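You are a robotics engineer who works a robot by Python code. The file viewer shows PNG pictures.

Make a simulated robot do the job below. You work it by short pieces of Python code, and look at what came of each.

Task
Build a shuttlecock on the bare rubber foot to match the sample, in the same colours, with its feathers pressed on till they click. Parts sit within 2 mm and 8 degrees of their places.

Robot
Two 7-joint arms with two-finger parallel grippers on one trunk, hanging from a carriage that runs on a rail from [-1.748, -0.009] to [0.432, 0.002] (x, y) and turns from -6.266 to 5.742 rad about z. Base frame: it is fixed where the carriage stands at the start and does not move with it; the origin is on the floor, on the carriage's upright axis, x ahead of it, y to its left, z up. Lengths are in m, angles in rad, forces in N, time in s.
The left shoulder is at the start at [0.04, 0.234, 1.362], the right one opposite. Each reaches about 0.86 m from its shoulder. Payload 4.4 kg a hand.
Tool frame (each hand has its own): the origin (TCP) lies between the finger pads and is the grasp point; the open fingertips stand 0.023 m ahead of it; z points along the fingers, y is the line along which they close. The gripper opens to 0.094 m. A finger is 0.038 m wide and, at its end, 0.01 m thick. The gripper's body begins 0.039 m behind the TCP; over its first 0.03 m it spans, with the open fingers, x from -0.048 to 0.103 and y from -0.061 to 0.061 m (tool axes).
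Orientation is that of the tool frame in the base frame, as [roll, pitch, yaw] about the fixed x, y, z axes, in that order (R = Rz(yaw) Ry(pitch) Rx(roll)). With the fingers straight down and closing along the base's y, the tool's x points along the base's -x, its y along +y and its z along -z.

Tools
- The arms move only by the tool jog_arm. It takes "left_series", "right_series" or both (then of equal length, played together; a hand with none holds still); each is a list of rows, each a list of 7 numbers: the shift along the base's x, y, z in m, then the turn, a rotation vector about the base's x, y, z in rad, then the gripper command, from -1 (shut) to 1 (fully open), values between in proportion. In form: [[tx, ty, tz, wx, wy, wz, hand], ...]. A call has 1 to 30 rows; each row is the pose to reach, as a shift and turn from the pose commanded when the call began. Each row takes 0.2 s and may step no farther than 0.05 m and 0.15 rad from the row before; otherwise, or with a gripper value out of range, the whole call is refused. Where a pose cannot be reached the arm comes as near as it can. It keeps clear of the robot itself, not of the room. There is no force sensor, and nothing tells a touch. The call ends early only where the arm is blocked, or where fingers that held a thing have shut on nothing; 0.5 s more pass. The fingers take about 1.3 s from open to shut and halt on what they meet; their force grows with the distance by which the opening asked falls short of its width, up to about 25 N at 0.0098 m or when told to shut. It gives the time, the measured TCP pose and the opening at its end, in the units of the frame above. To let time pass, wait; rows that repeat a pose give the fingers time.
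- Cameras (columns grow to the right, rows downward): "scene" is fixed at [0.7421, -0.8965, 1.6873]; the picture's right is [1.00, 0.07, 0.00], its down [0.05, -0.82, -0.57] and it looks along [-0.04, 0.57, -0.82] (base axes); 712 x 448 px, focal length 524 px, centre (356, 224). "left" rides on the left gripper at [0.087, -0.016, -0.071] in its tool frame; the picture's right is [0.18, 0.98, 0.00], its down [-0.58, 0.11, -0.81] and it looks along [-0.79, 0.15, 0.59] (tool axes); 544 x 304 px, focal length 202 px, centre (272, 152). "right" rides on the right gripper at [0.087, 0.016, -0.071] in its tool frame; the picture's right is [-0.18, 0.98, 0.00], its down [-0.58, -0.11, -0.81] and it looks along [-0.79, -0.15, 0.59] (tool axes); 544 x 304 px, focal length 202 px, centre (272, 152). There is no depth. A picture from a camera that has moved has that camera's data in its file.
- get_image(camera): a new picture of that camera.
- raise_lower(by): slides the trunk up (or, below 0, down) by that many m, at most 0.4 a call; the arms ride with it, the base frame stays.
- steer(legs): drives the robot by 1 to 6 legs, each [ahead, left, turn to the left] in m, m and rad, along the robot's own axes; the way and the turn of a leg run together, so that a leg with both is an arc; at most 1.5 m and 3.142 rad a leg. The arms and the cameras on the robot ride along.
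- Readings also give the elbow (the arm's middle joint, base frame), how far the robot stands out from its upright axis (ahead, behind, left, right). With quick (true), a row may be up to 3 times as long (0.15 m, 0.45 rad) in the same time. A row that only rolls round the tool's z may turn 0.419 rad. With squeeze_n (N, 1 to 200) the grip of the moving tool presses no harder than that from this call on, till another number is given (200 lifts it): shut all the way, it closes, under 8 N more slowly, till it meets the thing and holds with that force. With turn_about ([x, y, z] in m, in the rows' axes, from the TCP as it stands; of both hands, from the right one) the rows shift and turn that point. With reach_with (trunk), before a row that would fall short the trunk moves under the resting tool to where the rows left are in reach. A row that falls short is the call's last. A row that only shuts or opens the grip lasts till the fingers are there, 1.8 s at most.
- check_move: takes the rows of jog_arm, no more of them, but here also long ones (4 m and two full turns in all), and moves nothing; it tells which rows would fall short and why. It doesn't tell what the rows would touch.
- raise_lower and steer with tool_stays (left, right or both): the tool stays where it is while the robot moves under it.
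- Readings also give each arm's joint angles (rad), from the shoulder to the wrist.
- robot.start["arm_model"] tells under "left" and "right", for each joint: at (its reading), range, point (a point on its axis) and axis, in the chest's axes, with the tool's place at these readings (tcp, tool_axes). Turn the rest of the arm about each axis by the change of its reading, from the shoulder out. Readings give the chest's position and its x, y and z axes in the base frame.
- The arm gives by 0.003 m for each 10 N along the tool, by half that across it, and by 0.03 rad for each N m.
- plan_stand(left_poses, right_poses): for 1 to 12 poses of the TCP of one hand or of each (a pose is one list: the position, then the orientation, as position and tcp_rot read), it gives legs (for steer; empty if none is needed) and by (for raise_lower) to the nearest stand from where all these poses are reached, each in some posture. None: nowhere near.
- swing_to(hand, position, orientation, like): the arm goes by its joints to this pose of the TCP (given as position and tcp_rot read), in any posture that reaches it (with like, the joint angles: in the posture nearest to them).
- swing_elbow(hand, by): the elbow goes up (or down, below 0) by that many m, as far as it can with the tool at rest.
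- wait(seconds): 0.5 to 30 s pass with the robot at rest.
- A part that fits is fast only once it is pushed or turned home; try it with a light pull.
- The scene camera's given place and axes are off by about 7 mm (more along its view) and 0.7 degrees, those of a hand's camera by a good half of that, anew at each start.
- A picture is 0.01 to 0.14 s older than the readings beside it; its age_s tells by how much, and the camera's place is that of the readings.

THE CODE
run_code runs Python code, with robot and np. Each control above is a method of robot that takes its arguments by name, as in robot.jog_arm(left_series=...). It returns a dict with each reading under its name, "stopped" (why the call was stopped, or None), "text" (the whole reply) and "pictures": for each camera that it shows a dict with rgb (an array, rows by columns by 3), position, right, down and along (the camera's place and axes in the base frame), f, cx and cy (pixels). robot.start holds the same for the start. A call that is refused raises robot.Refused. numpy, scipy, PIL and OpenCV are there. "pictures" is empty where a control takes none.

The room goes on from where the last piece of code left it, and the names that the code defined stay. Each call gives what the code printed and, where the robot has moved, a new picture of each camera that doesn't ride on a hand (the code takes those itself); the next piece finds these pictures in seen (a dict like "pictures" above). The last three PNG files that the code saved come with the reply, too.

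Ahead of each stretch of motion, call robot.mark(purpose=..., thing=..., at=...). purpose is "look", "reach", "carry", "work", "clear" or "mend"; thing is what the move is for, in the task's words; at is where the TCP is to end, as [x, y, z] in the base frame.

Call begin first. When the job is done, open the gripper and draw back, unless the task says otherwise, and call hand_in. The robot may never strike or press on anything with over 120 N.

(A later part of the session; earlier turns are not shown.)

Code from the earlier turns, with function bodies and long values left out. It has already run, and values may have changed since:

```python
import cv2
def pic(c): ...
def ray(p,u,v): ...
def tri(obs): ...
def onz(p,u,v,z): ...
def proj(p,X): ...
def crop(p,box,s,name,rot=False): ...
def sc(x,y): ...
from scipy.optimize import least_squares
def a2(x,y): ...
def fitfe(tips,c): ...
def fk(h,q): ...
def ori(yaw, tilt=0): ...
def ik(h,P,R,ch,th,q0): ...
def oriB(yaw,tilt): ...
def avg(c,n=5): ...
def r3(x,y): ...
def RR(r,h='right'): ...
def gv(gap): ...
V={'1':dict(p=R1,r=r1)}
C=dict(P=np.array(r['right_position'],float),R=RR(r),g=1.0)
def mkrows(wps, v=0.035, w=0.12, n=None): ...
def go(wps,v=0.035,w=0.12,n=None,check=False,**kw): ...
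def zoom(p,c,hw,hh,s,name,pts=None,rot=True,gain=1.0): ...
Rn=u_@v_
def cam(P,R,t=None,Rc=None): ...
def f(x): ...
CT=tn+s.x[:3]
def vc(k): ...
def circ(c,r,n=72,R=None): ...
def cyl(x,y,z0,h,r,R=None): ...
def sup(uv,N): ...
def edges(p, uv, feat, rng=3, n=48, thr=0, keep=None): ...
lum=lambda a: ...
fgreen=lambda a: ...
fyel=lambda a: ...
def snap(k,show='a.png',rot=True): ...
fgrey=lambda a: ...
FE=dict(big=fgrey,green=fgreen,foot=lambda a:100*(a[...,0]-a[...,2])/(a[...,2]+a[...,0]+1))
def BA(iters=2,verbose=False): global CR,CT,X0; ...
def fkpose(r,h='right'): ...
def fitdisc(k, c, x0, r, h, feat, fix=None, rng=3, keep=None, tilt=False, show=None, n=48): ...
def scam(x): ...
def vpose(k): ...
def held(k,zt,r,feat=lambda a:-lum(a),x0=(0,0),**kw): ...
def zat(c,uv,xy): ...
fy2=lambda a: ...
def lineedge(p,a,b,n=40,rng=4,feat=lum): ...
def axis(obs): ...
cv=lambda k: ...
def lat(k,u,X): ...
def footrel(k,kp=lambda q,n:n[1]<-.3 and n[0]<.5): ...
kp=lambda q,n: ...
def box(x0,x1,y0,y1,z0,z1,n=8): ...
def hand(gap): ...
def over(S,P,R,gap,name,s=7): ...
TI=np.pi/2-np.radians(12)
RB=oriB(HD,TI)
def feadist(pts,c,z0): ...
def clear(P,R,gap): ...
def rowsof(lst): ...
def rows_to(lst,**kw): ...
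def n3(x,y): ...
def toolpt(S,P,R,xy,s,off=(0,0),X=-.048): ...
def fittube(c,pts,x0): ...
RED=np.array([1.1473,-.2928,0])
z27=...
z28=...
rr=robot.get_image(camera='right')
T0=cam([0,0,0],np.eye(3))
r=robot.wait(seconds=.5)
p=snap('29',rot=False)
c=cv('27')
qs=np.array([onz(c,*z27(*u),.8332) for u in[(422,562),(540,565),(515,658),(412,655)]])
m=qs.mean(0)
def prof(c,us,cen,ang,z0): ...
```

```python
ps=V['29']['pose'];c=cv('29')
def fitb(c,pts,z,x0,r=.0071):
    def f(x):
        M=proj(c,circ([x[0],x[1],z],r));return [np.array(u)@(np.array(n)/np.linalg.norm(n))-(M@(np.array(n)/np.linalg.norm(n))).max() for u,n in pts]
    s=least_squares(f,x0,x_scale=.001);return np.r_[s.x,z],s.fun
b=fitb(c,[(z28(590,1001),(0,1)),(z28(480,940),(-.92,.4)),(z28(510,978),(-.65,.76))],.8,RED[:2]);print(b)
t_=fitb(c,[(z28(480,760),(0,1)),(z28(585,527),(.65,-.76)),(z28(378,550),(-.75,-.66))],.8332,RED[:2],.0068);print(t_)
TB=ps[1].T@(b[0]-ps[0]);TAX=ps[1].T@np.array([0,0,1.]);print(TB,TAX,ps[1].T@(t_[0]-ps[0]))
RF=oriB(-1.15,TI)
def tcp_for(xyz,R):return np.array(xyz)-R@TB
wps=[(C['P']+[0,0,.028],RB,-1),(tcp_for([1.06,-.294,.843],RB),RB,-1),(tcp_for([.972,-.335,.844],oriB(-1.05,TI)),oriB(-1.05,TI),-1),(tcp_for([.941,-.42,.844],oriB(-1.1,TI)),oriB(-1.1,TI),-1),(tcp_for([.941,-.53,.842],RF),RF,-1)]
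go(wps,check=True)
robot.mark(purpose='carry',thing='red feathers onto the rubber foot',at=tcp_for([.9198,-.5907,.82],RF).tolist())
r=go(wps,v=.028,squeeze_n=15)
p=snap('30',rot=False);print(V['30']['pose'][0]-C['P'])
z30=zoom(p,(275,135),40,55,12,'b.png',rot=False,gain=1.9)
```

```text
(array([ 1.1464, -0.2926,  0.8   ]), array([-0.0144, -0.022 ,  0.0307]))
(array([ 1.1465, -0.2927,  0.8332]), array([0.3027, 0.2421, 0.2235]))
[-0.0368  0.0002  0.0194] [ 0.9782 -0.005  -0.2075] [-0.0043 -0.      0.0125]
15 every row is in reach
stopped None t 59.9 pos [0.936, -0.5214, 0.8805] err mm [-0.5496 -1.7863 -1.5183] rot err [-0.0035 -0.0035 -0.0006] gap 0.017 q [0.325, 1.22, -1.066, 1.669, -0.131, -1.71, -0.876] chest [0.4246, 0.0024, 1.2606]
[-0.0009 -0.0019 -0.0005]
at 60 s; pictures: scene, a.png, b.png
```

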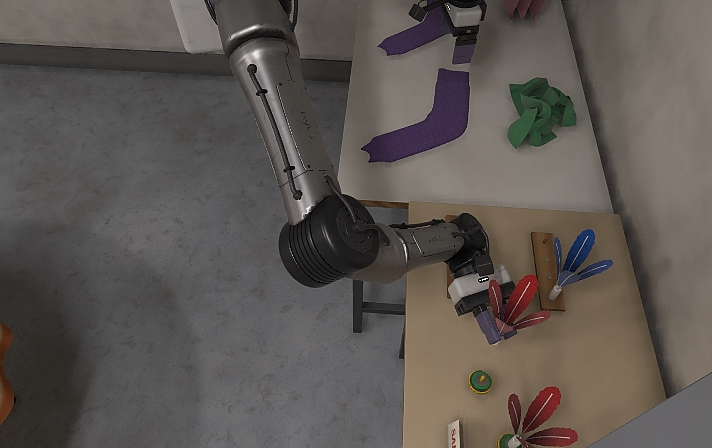

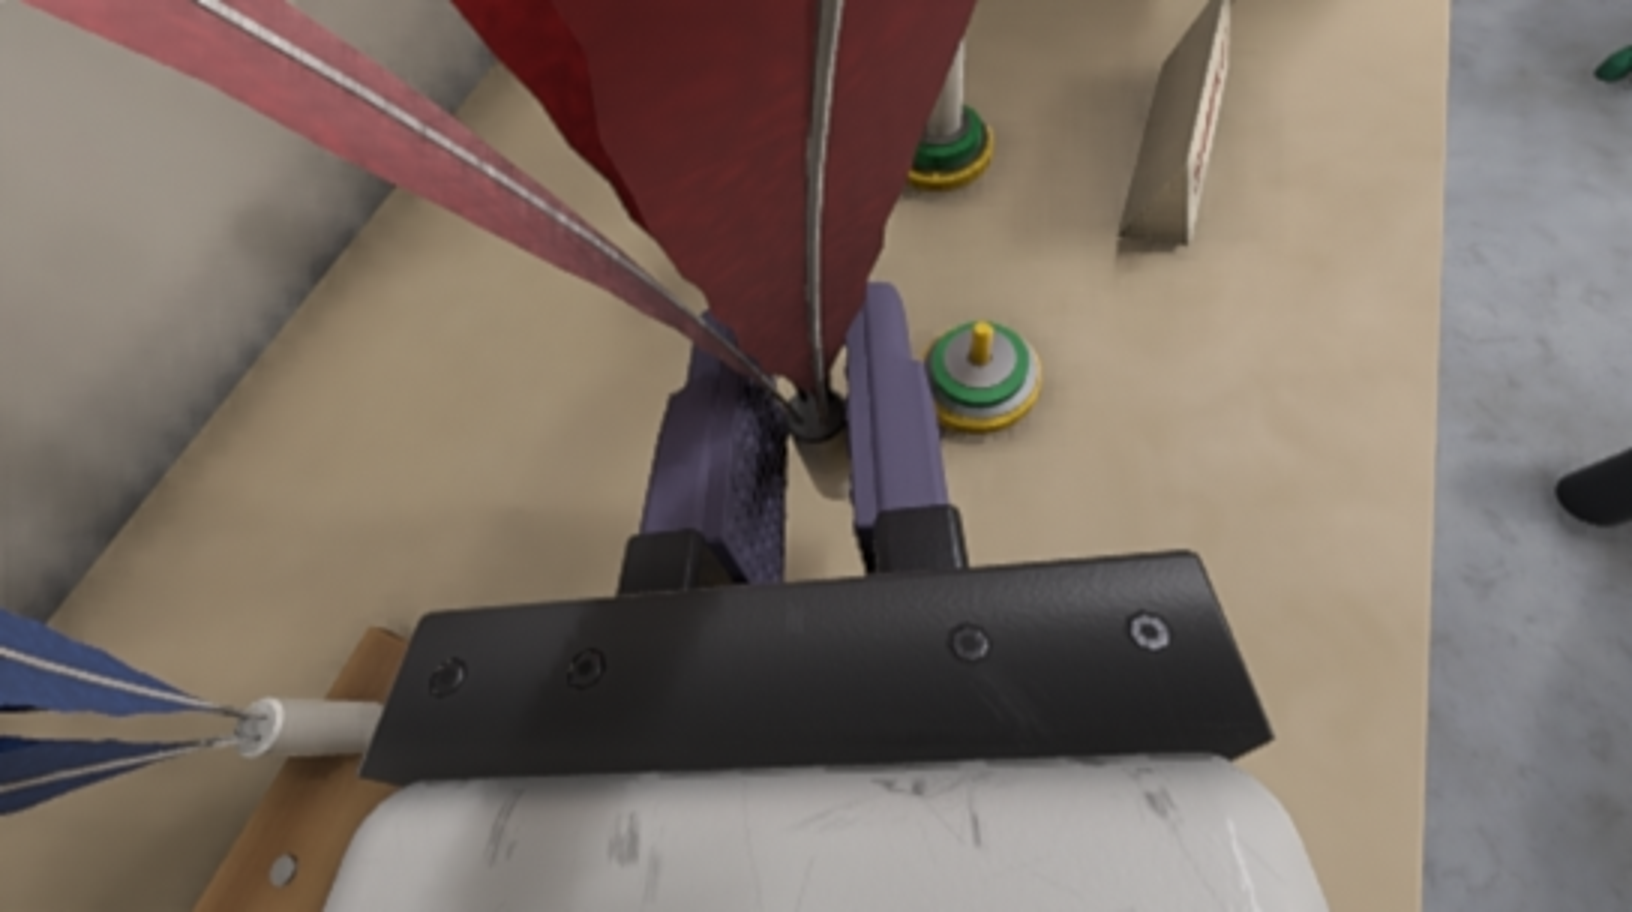

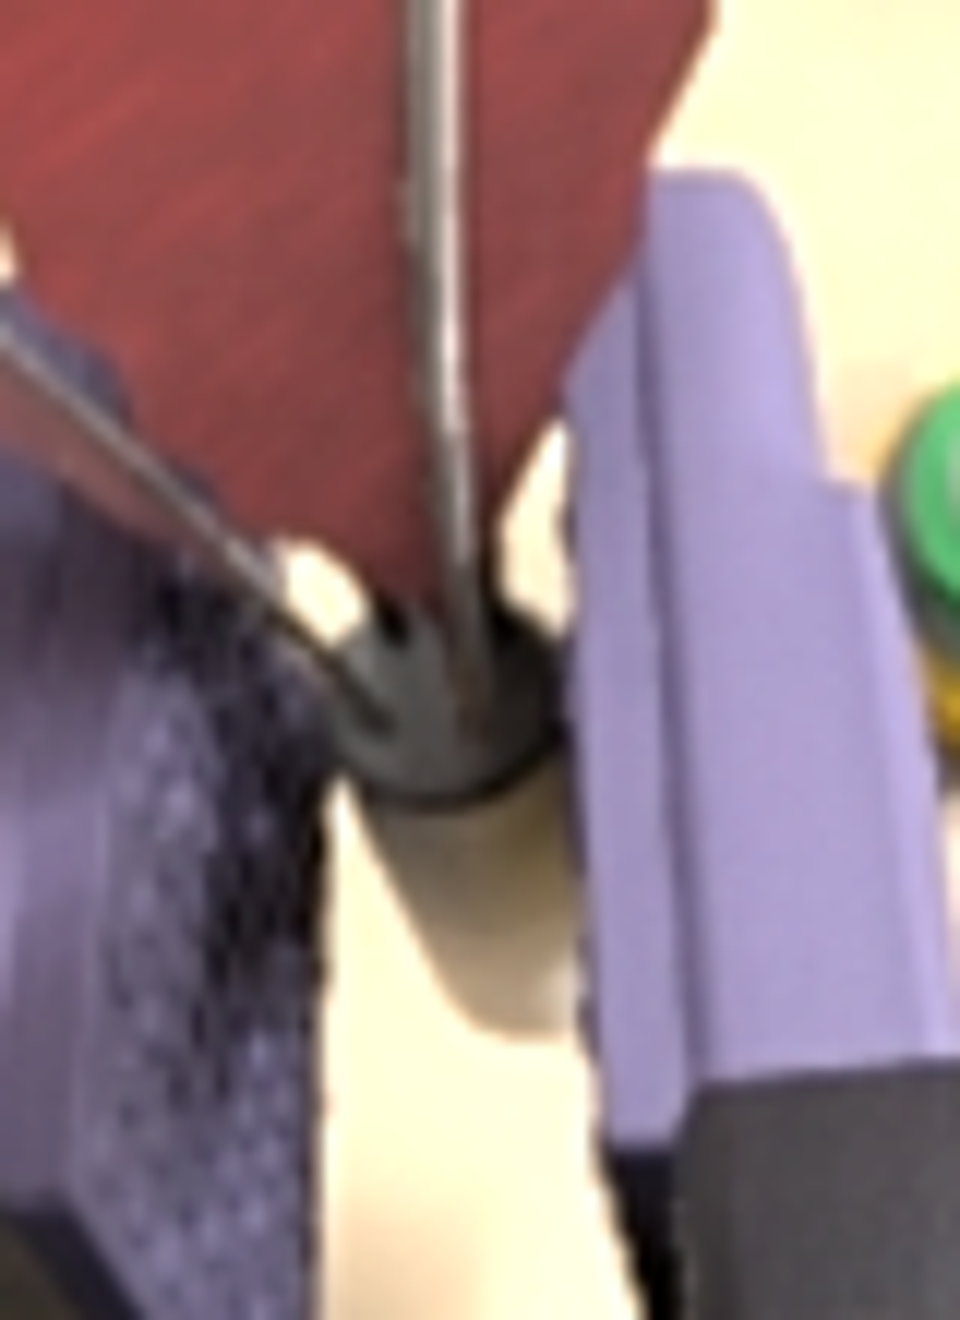

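```python
c=cv('30')
for k in('25','30'):
    print(k,fitdisc(k,cv(k),[.9195,-.591,.813],.0149,0,FE['gtop'],'z',rng=3,keep=lambda q,n:abs(n[0])>.4 or (n[1]>0)==(k=='30')))
    print(fitdisc(k,cv(k),[.9195,-.591,.8145],.0108,0,lambda a:a[...,0]-a[...,1],'z',rng=2.5,keep=lambda q,n:abs(n[0])>.5 or (n[1]>0)==(k=='30')))
z30f=zoom(V['30']['p'],n3(983,372),25,25,22,'a.png',proj(c,np.r_[circ([.9198,-.5907,.8285],.003,20),circ([.9198,-.5907,.8145],.003,20),circ([.9198,-.5907,.813],.0149,40)]),rot=False,gain=1.2)
ps=V['30']['pose'];B=ps[0]+ps[1]@TB
z30t=zoom(V['30']['p'],(274,150),20,25,22,'b.png',proj(c,np.r_[circ(B,.0071,30),circ(B+ps[1]@TAX*.0332,.0071,30)]),rot=False,gain=1.4)
print(B,ps[1]@TAX)
z30s=zoom(V['30']['p'],n3(1160,220),25,20,20,'c.png',rot=False,gain=1.3)
```

```text
25 (array([ 0.9178, -0.5911,  0.813 ,  0.0148,  0.    ,  0.    ]), 0.5, 40)
(array([ 0.9183, -0.591 ,  0.8145,  0.0109,  0.    ,  0.    ]), 0.14, 39)
30 (array([ 0.9196, -0.5914,  0.813 ,  0.0151,  0.    ,  0.    ]), 0.15, 39)
(array([ 0.9197, -0.5915,  0.8145,  0.0111,  0.    ,  0.    ]), 0.06, 38)
[ 0.9402 -0.5321  0.8415] [0.0021 0.0052 1.    ]
at 60 s; pictures: a.png, b.png, c.png
```

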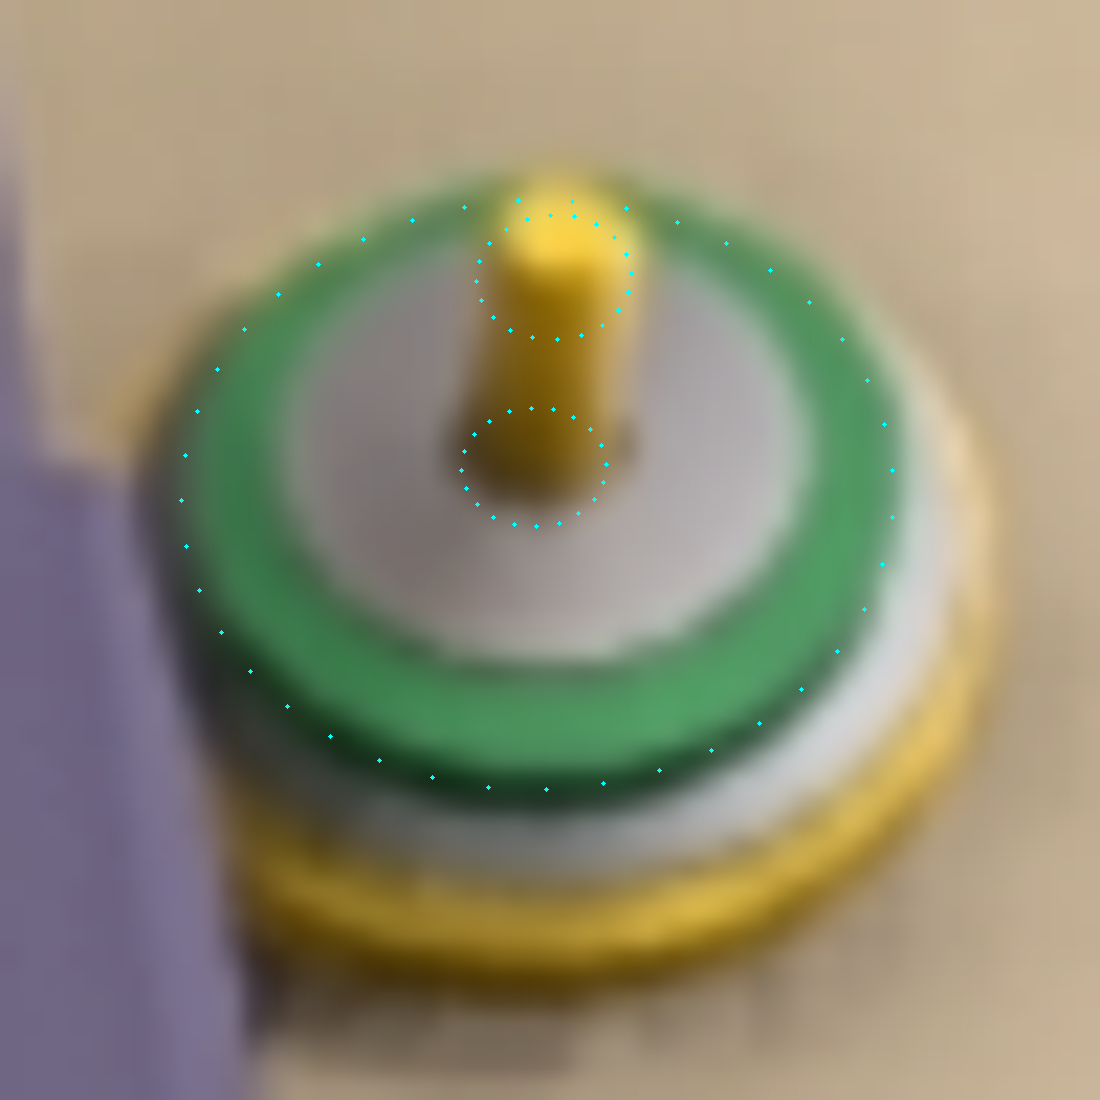

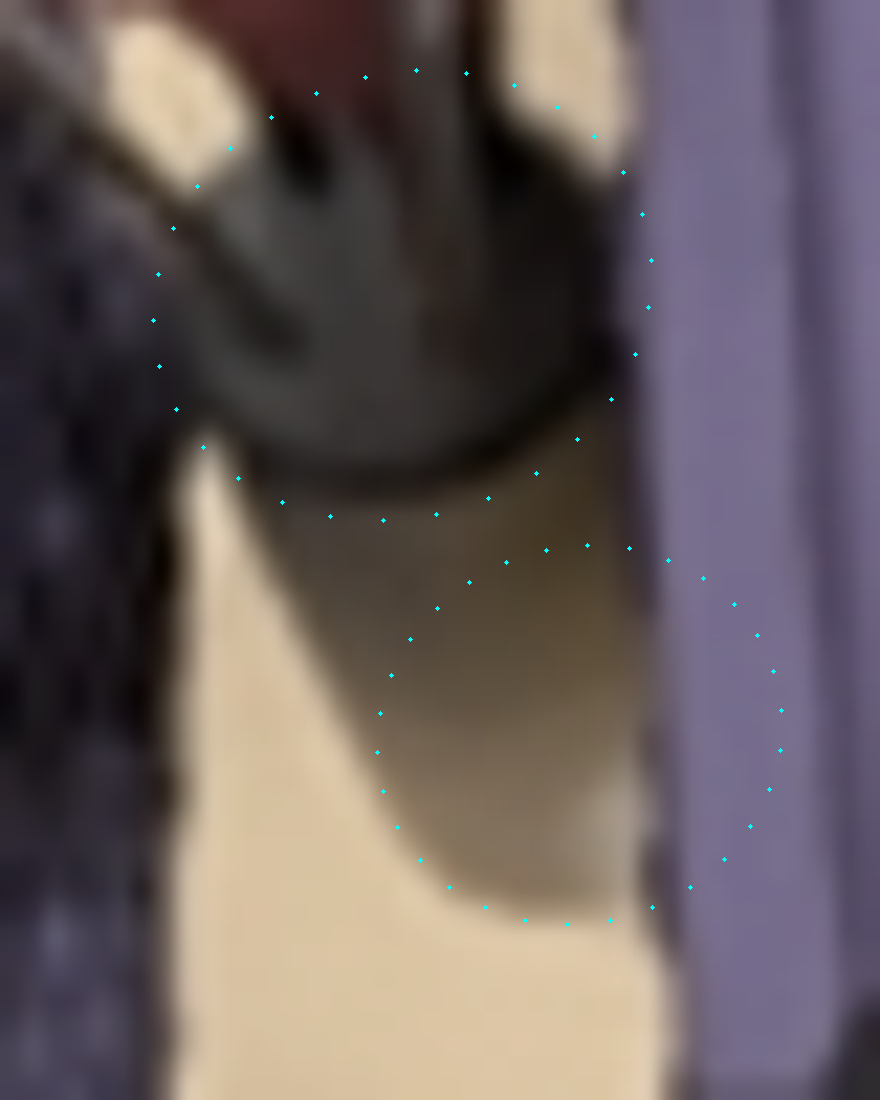

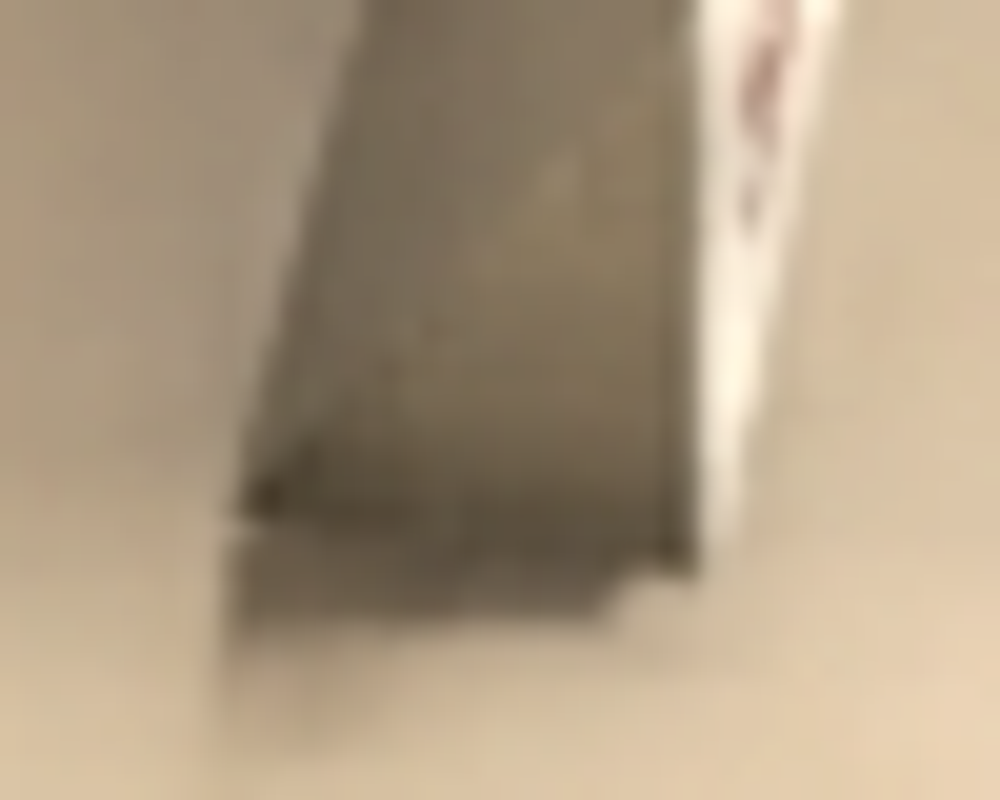

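```python
POST=np.array([.9196,-.5915])
P=C['P']+np.r_[POST-B[:2],.8355-B[2]]
r=go([(P+[.002,.006,.004],RF,-1),(P,RF,-1)],v=.016)
p=snap('31',rot=False);print(V['31']['pose'][0]-C['P'])
c=cv('31');ps=V['31']['pose'];B=ps[0]+ps[1]@TB;print(B,ps[1]@TAX)
def stack(c,xy):return proj(c,np.r_[circ([*xy,.813],.015,90),circ([*xy,.8145],.011,70),circ([*xy,.8083],.0175,100),circ([*xy,.8012],.0202,120)])
z31=zoom(p,(274,165),22,30,18,'b.png',np.r_[proj(c,circ(B,.0071,30)),stack(c,POST)],rot=False,gain=1.6)
zoom(V['30']['p'],n3(983,372),25,25,18,'c.png',stack(cv('30'),POST),rot=False,gain=1.2)
```

```text
stopped None t 61.5 pos [0.9147, -0.5797, 0.8757] err mm [-1.2814 -0.6776 -0.2948] rot err [-0.0036 -0.0033  0.0004] gap 0.017 q [0.248, 1.306, -1.072, 1.616, -0.108, -1.581, -0.78] chest [0.4246, 0.0024, 1.2607]
[-0.0007 -0.0007 -0.0005]
[ 0.9199 -0.5903  0.8355] [0.0016 0.0052 1.    ]
at 61 s; pictures: scene, a.png, b.png, c.png
```

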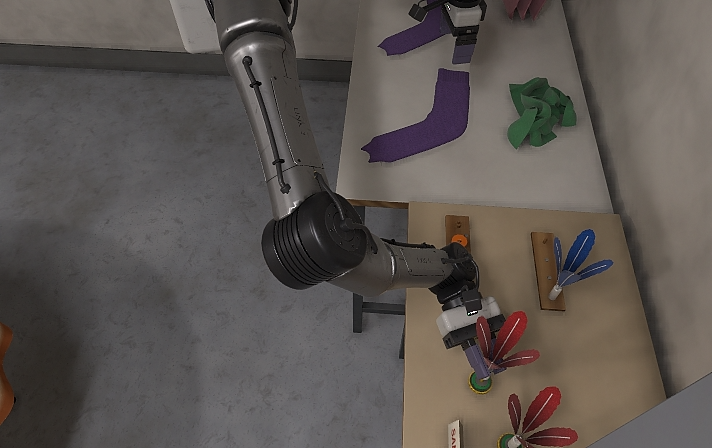

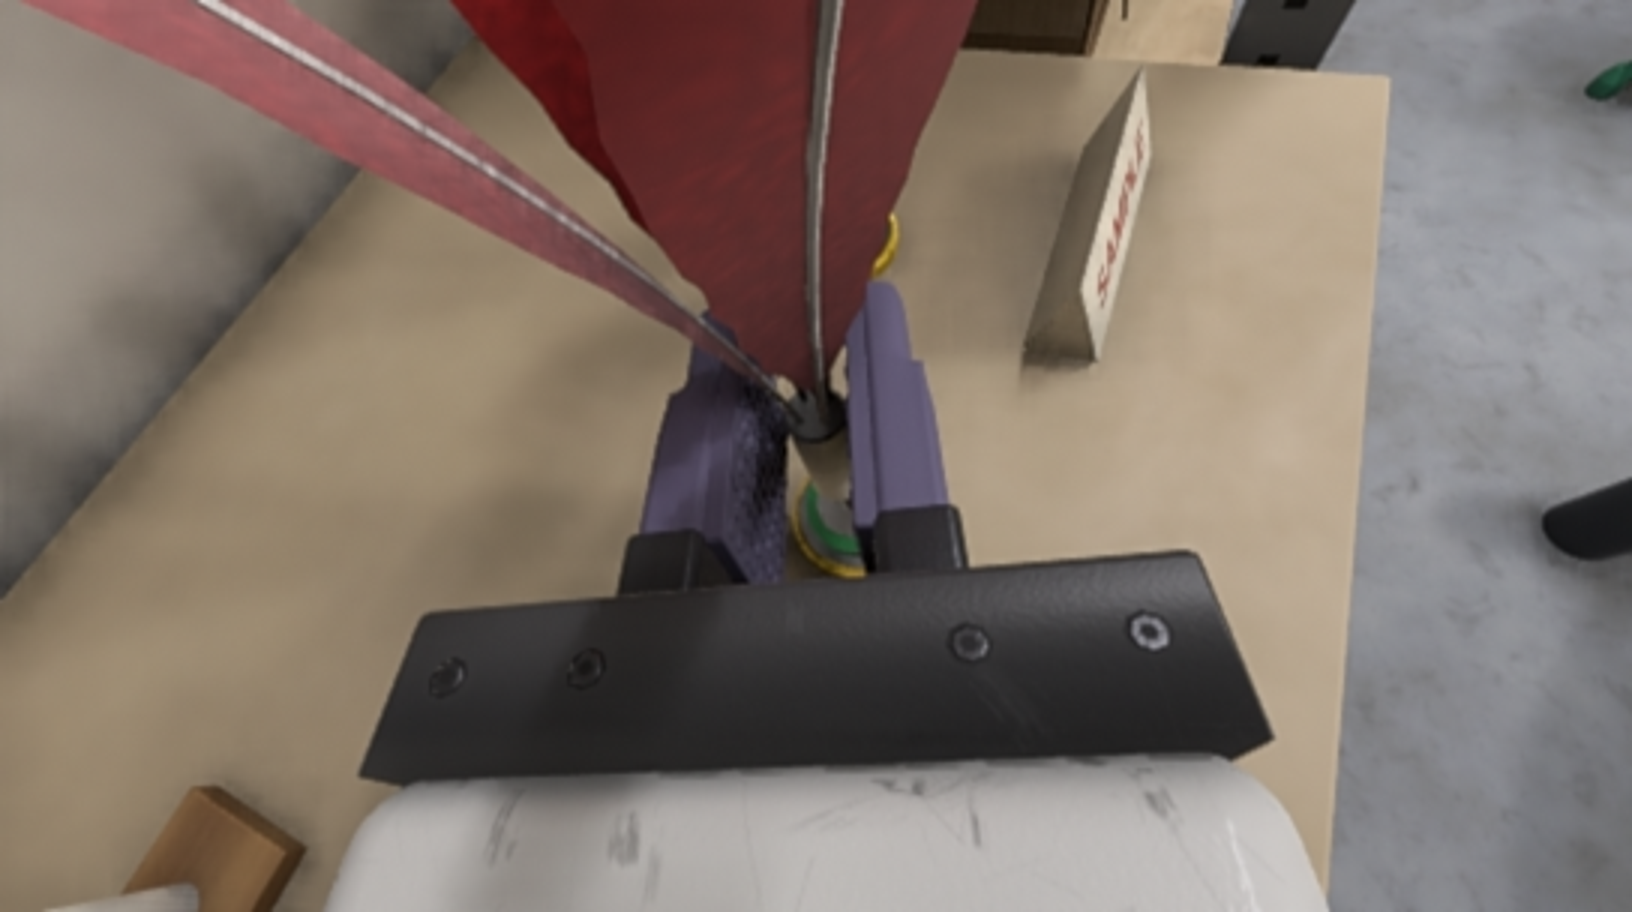

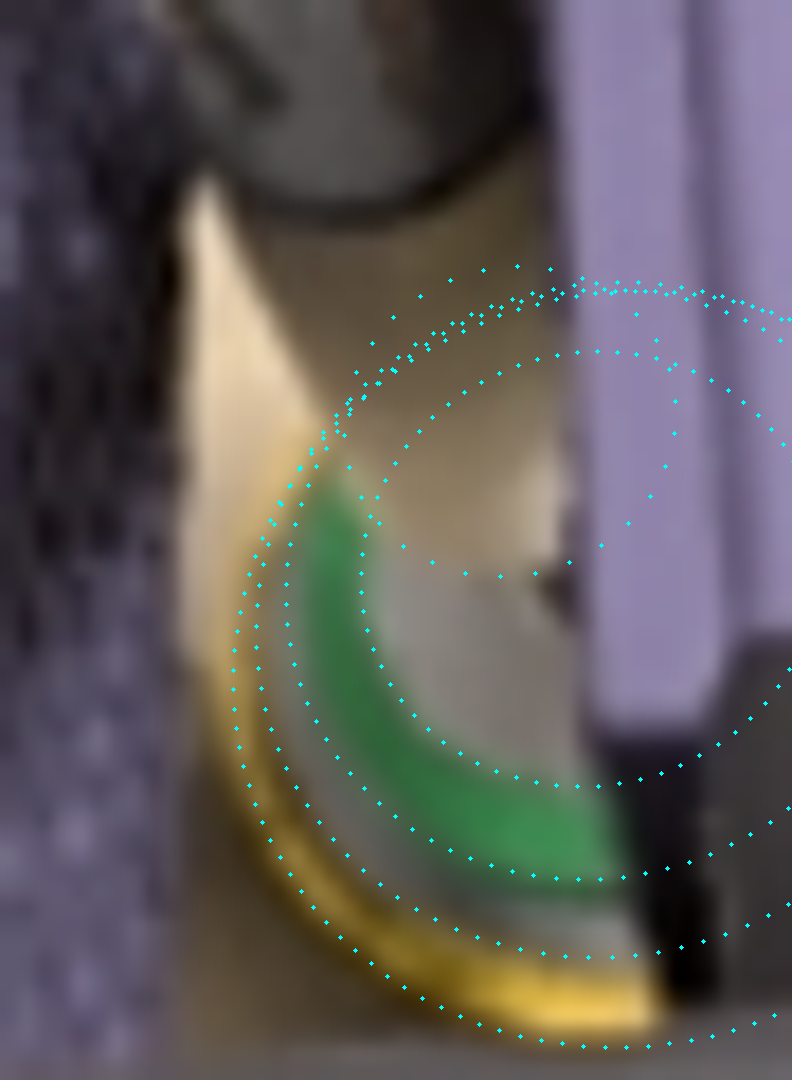

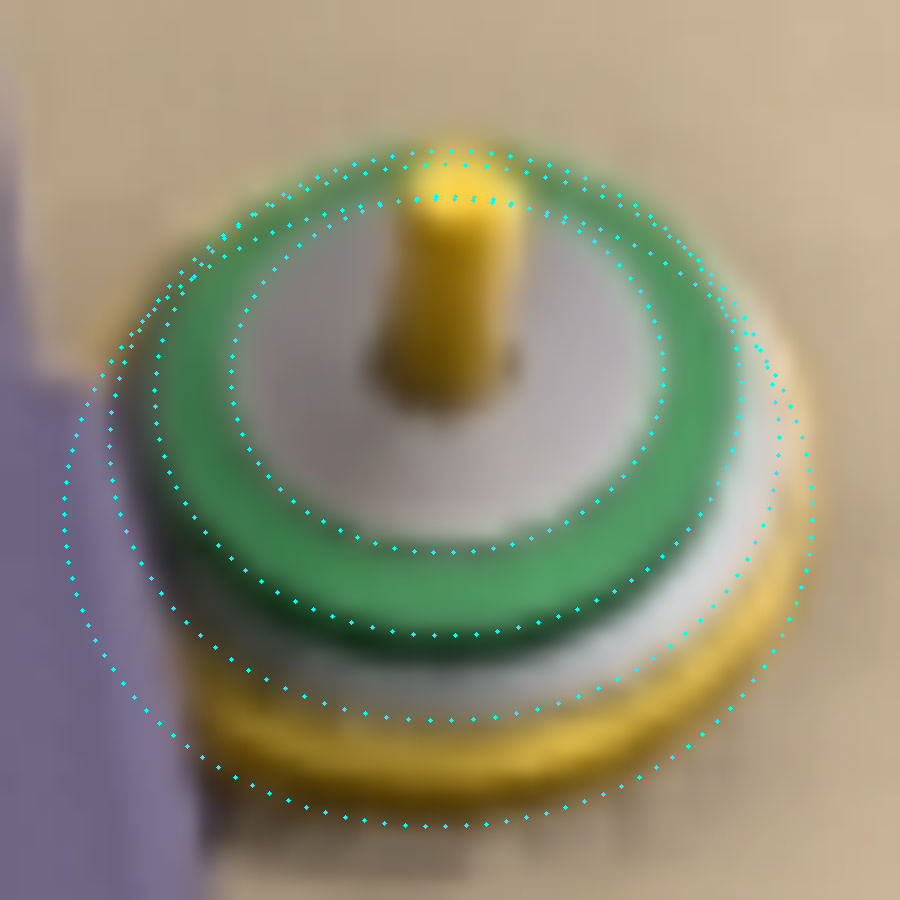

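```python
def stackxy(k,x0=POST):
    c=cv(k);kq=lambda q,n:n[0]<-.15 and n[1]>-.1
    a=fitdisc(k,c,[*x0,.813],.015,0,FE['gtop'],'zr',rng=2.5,keep=kq,n=80)
    b=fitdisc(k,c,[*x0,.8145],.011,0,lambda a:a[...,0]-a[...,1],'zr',rng=2.5,keep=kq,n=80)
    d=fitdisc(k,c,[*x0,.8083],.0178,0,lambda a:a[...,2]-a[...,0],'zr',rng=2.5,keep=lambda q,n:n[0]<-.05 and n[1]>.5,n=80)
    ps=V[k]['pose'];B=ps[0]+ps[1]@TB
    print(k,[(z[0][:2],z[1]) for z in(a,b,d)],'tube',B)
    return (a[0][:2]+b[0][:2])/2-B[:2]
stackxy('30');off=stackxy('31');print(off)
for k,us in(('30',[(1120,237),(1190,245)]),('31',[(1025,349),(1098,361)])):print([onz(cv(k),*n3(*u),.8) for u in us])
S31=avg('scene');crop(S31,(455,345,525,400),16,'a.png')
```

```text
30 [(array([ 0.9193, -0.5913]), 0.08), (array([ 0.9198, -0.5914]), 0.06), (array([ 0.9182, -0.5913]), 0.63)] tube [ 0.9402 -0.5321  0.8415]
31 [(array([ 0.9187, -0.5915]), 0.13), (array([ 0.9193, -0.5912]), 0.07), (array([ 0.9195, -0.5912]), 0.19)] tube [ 0.9199 -0.5903  0.8355]
[-0.0009 -0.001 ]
[array([ 0.8883, -0.6625,  0.8   ]), array([ 0.8657, -0.6636,  0.8   ])]
[array([ 0.8876, -0.6624,  0.8   ]), array([ 0.8651, -0.6637,  0.8   ])]
at 61 s; pictures: a.png
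```

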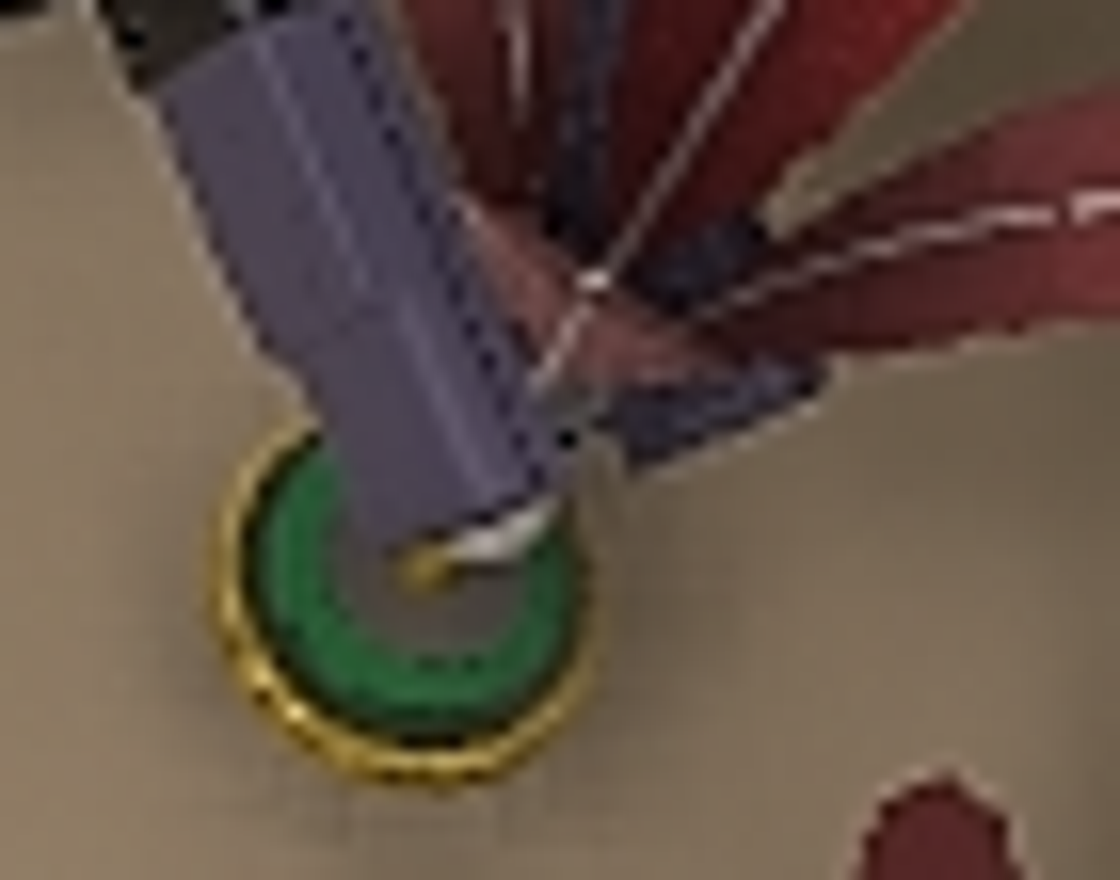

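```python
P=C['P']+[-.001,-.0011,0]
r=go([(P+[0,0,-.002],RF,-1),(P+[0,0,-.0085],RF,-1)],n=4)
p=snap('32',rot=False);print(V['32']['pose'][0]-C['P']);print(stackxy('32'))
c=cv('32');ps=V['32']['pose'];B=ps[0]+ps[1]@TB
z32=zoom(p,(274,165),22,30,18,'b.png',proj(c,circ(B,.0071,30)),rot=False,gain=1.6)
```

```text
stopped None t 62.6 pos [0.9134, -0.5811, 0.8682] err mm [-1.5814 -0.9776  0.7052] rot err [-0.0028 -0.0027 -0.0025] gap 0.017 q [0.241, 1.292, -1.077, 1.593, -0.117, -1.573, -0.77] chest [0.4246, 0.0024, 1.2607]
[-0.0013 -0.0012  0.    ]
32 [(array([ 0.9184, -0.5921]), 0.16), (array([ 0.919 , -0.5919]), 0.07), (array([ 0.9193, -0.5916]), 0.2)] tube [ 0.9182 -0.5919  0.8275]
[ 0.0005 -0.0001]
at 63 s; pictures: scene, a.png, b.png
```

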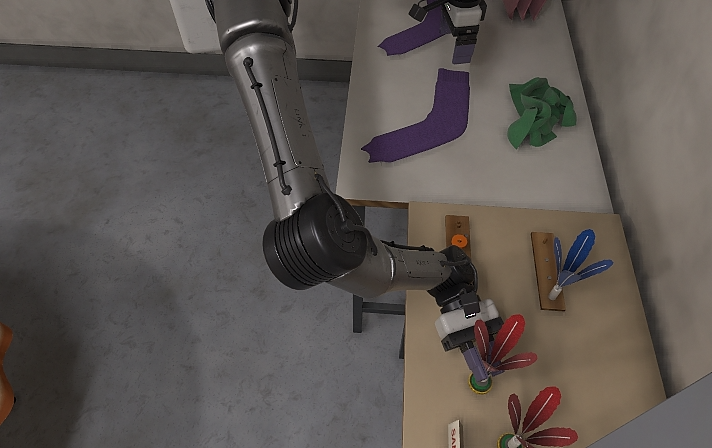

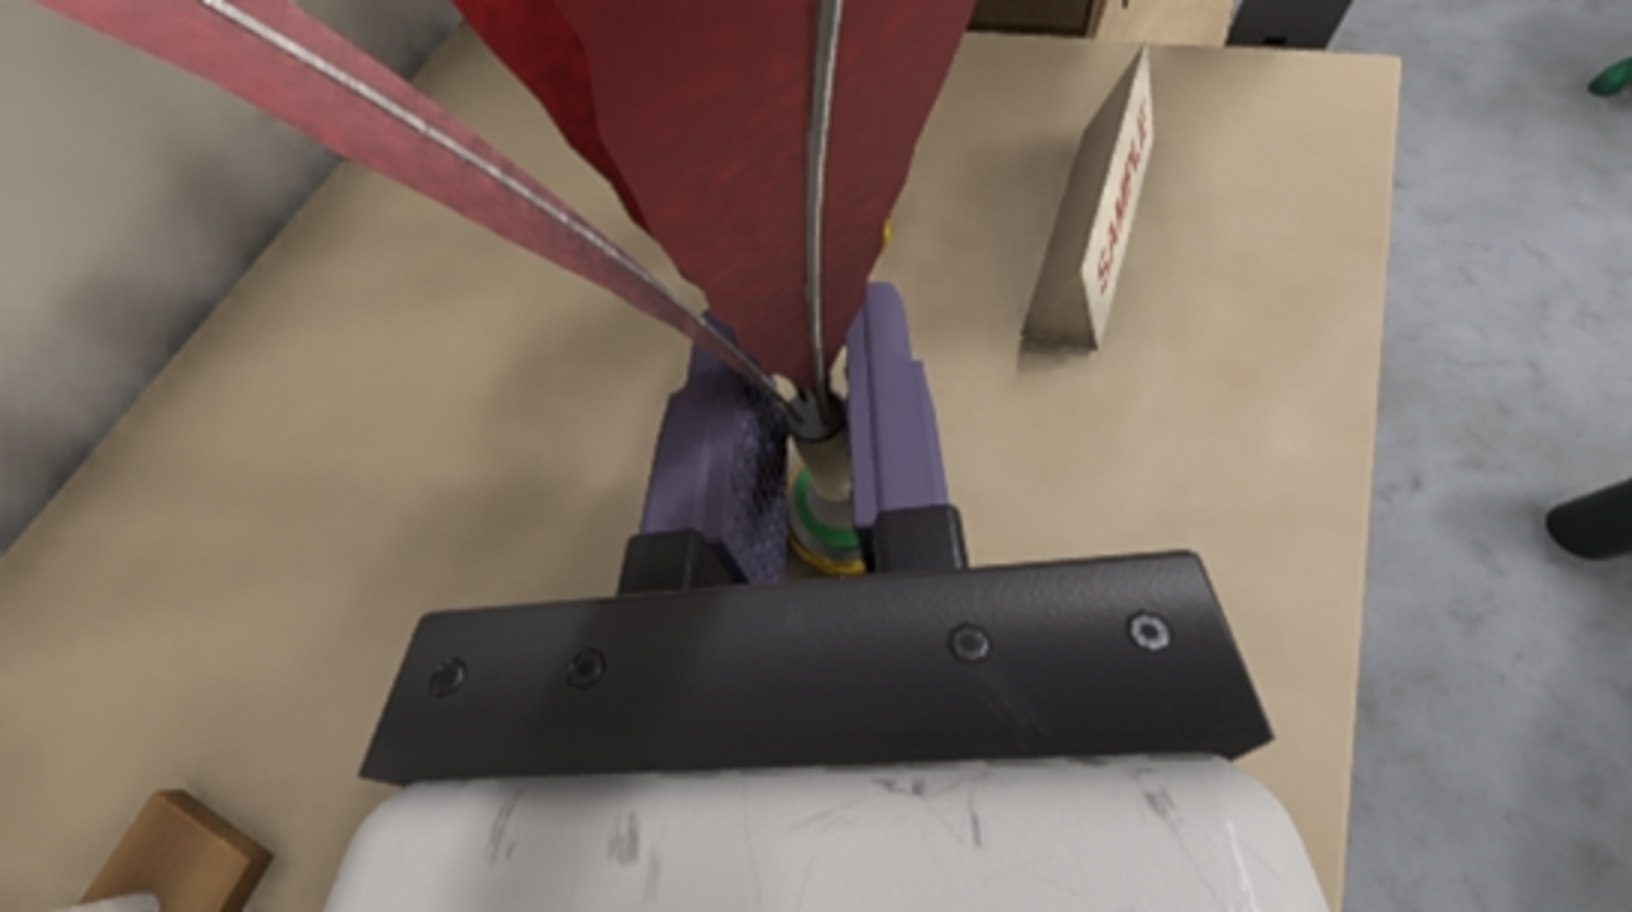

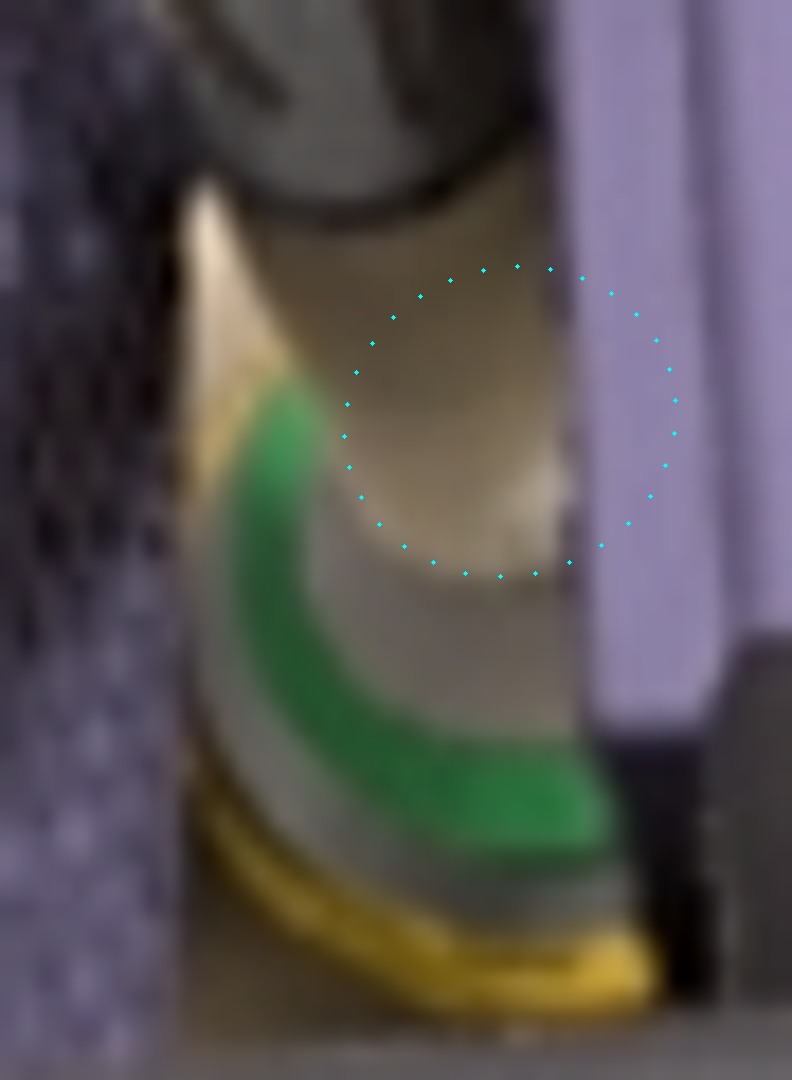

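```python
def slip(k,k0='31'):
    a=V[k0]['p']['fl'];b=V[k]['p']['fl'];o=[]
    for (x,y,w) in[(70,12,10),(150,48,10),(272,60,9),(272,140,6)]:
        A=cv2.resize(lum(a[y-w:y+w,x-w:x+w]).astype(np.float32),None,fx=5,fy=5,interpolation=cv2.INTER_CUBIC)
        m=2 if y<15 else 5
        Bq=cv2.resize(lum(b[y-w-m:y+w+m,x-w-m:x+w+m]).astype(np.float32),None,fx=5,fy=5,interpolation=cv2.INTER_CUBIC)
        rr=cv2.matchTemplate(Bq,A,cv2.TM_CCOEFF_NORMED);j=np.unravel_index(rr.argmax(),rr.shape);o.append((round(j[1]/5-m,1),round(j[0]/5-m,1)))
    return np.array(o).ravel()
def step(k,dP,n=3,g=-1,**kw):
    r=go([(C['P']+dP,RF,g)],n=n,**kw)
    p=snap(k,rot=False);print('lag',V[k]['pose'][0]-C['P'],'fk',fkpose(r)[0]-C['P']);print(stackxy(k),slip(k))
    c=cv(k);ps=V[k]['pose']
    return zoom(p,(274,155),22,36,16,'b.png',proj(c,circ(ps[0]+ps[1]@TB,.0071,30)),rot=False,gain=1.6)
print(slip('32'),[fkpose(V[k]['r'])[0]-V[k]['P'] for k in('30','31','32')])
z33=step('33',[.0003,0,-.0055])
```

```text
[ 2.   0.2  1.   0.   0.  -1.8  0.   0. ] [array([-0.0007, -0.0019, -0.0002]), array([-0.0002, -0.0013,  0.0002]), array([-0.0016, -0.0023,  0.0003])]
stopped None t 63.5 pos [0.914, -0.5813, 0.8603] err mm [-1.2814 -1.1776 -1.6948] rot err [-0.0028 -0.0027 -0.0025] gap 0.017 q [0.241, 1.276, -1.079, 1.574, -0.124, -1.566, -0.766] chest [0.4246, 0.0024, 1.2606]
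lag [-0.0012 -0.001  -0.002 ] fk [-0.0012 -0.0014 -0.001 ]
33 [(array([ 0.9184, -0.5916]), 0.19), (array([ 0.919 , -0.5914]), 0.1), (array([ 0.9194, -0.5911]), 0.2)] tube [ 0.9187 -0.5916  0.82  ]
[0.     0.0001] [ 2.  -0.4  1.2 -0.2  0.  -4.   0.   0. ]
at 64 s; pictures: scene, a.png, b.png
```

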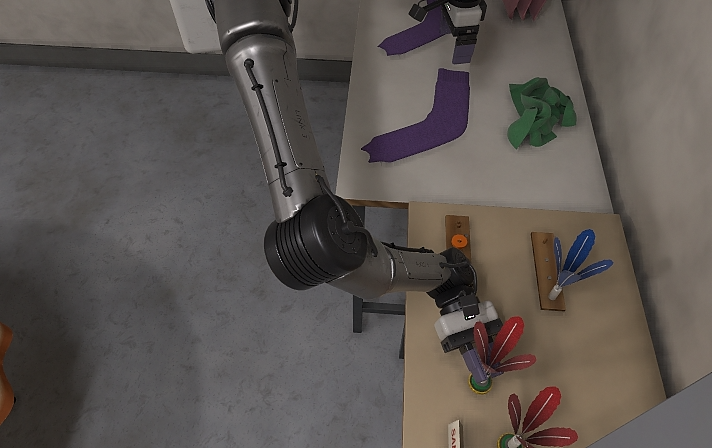

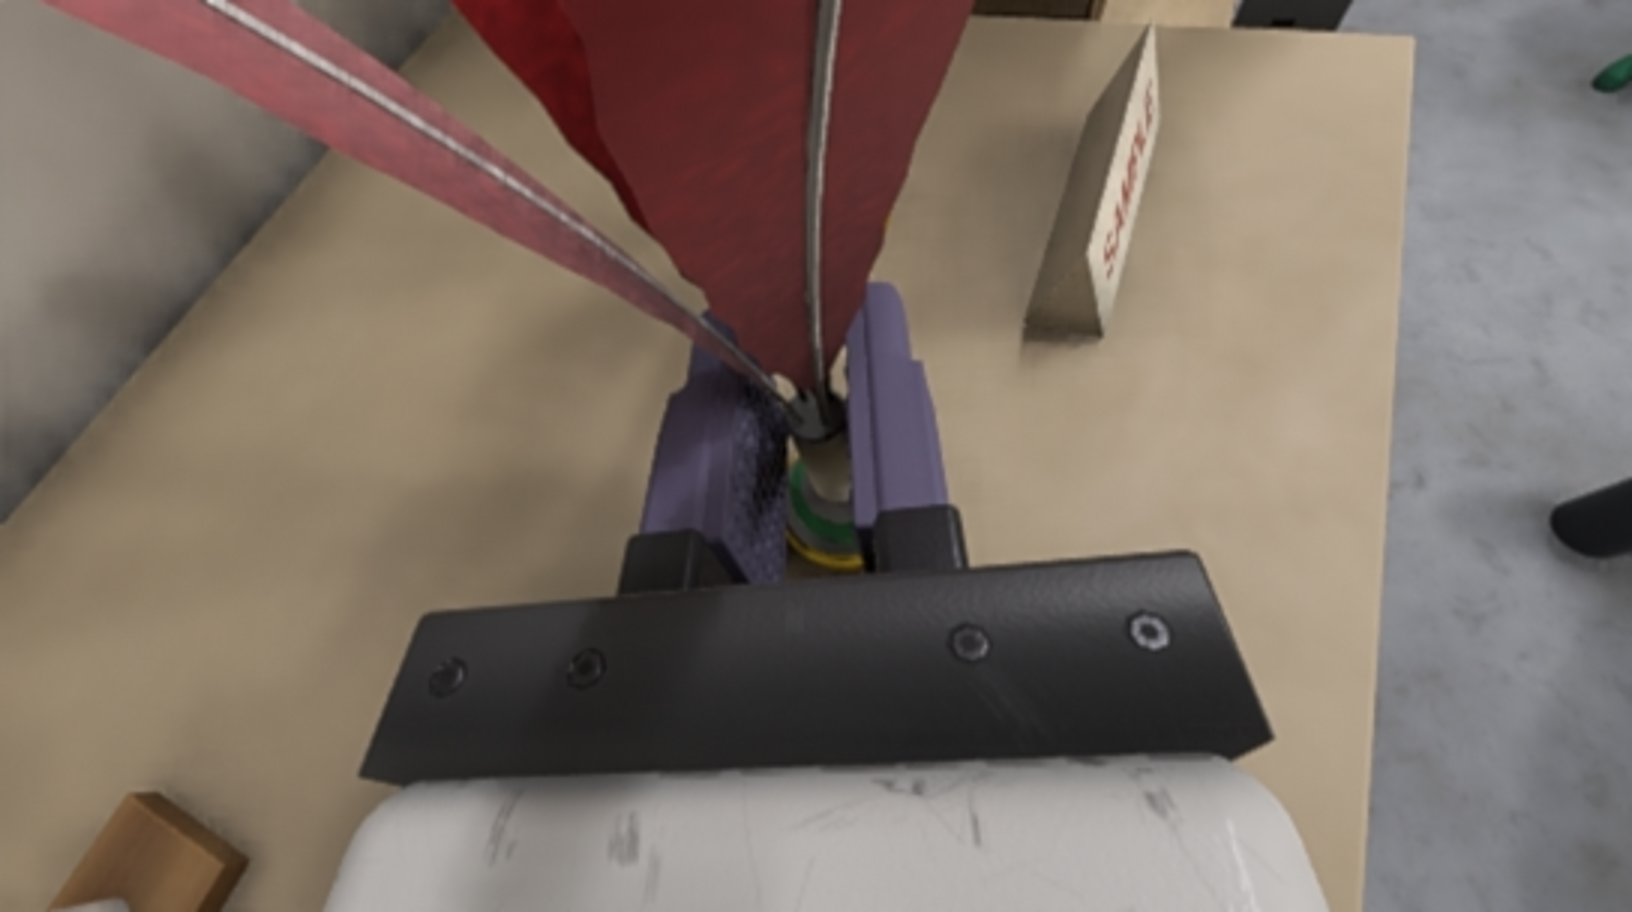

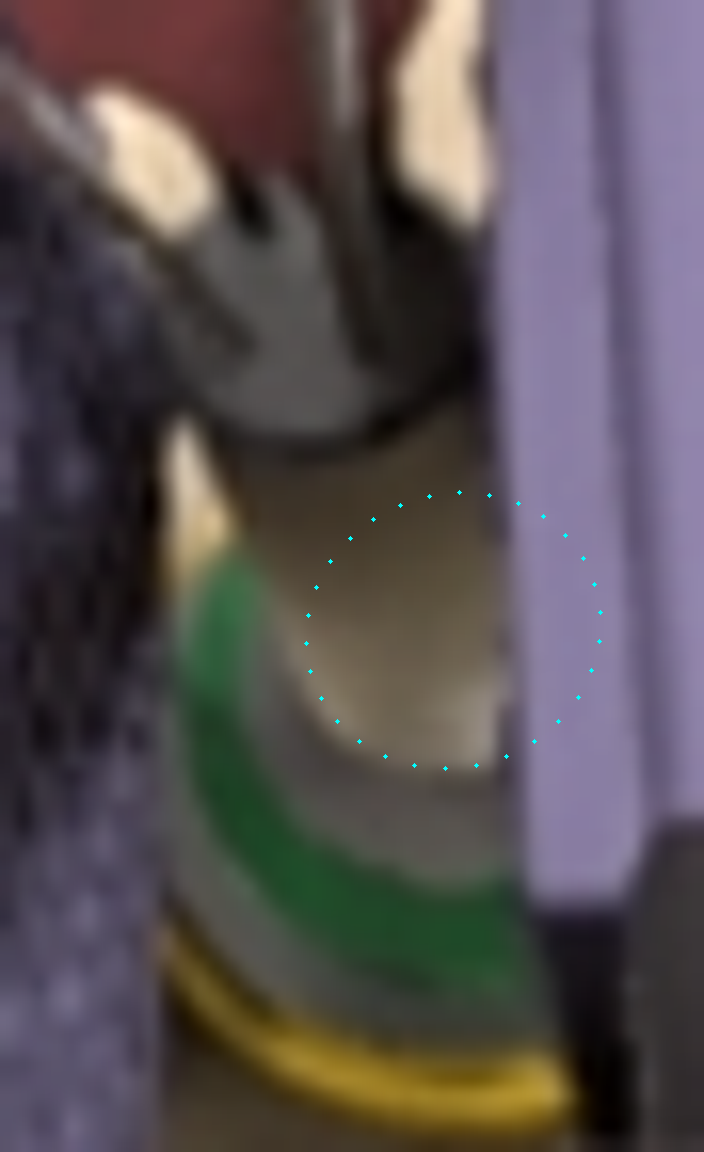

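```python
P0=C['P'].copy();P1=P0+[0,0,-.002];P2=P0.copy();P2[2]=.8462
robot.mark(purpose='reach',thing="red feathers' tube",at=P2.tolist())
g=gv(.028)
r=rows_to([(P1,RF,-1),(P1,RF,g),(P1*.7+P2*.3,RF,g),(P1*.25+P2*.75,RF,g),(P2,RF,g)])
p=snap('34',rot=False);print(V['34']['pose'][0]-C['P'],V['34']['pose'][0]);o=stackxy('34')
c=cv('34');ps=V['34']['pose'];xy=(ps[0]+ps[1]@TB)[:2]+o
z34=zoom(p,(275,140),36,45,13,'b.png',proj(c,np.r_[circ([*xy,.8145],.0071,24),circ([*xy,.8145+.0332],.0071,24)]),rot=False,gain=1.6)
```

```text
stopped None t 65.0 pos [0.9146, -0.5827, 0.8456] err mm [-0.6814 -2.5776 -0.6   ] rot err [-0.0027 -0.0029 -0.0016] gap 0.0281 q [0.237, 1.241, -1.084, 1.525, -0.141, -1.55, -0.756] [0.6536, -0.5407, 1.123] [0.4245, 0.0025, 1.2606]
[-0.0015 -0.0022 -0.0009] [ 0.9138 -0.5823  0.8453]
34 [(array([ 0.9189, -0.5892]), 0.49), (array([ 0.9191, -0.5928]), 0.3), (array([ 0.9195, -0.5927]), 0.19)] tube [ 0.9184 -0.5929  0.8053]
at 65 s; pictures: scene, a.png, b.png
```

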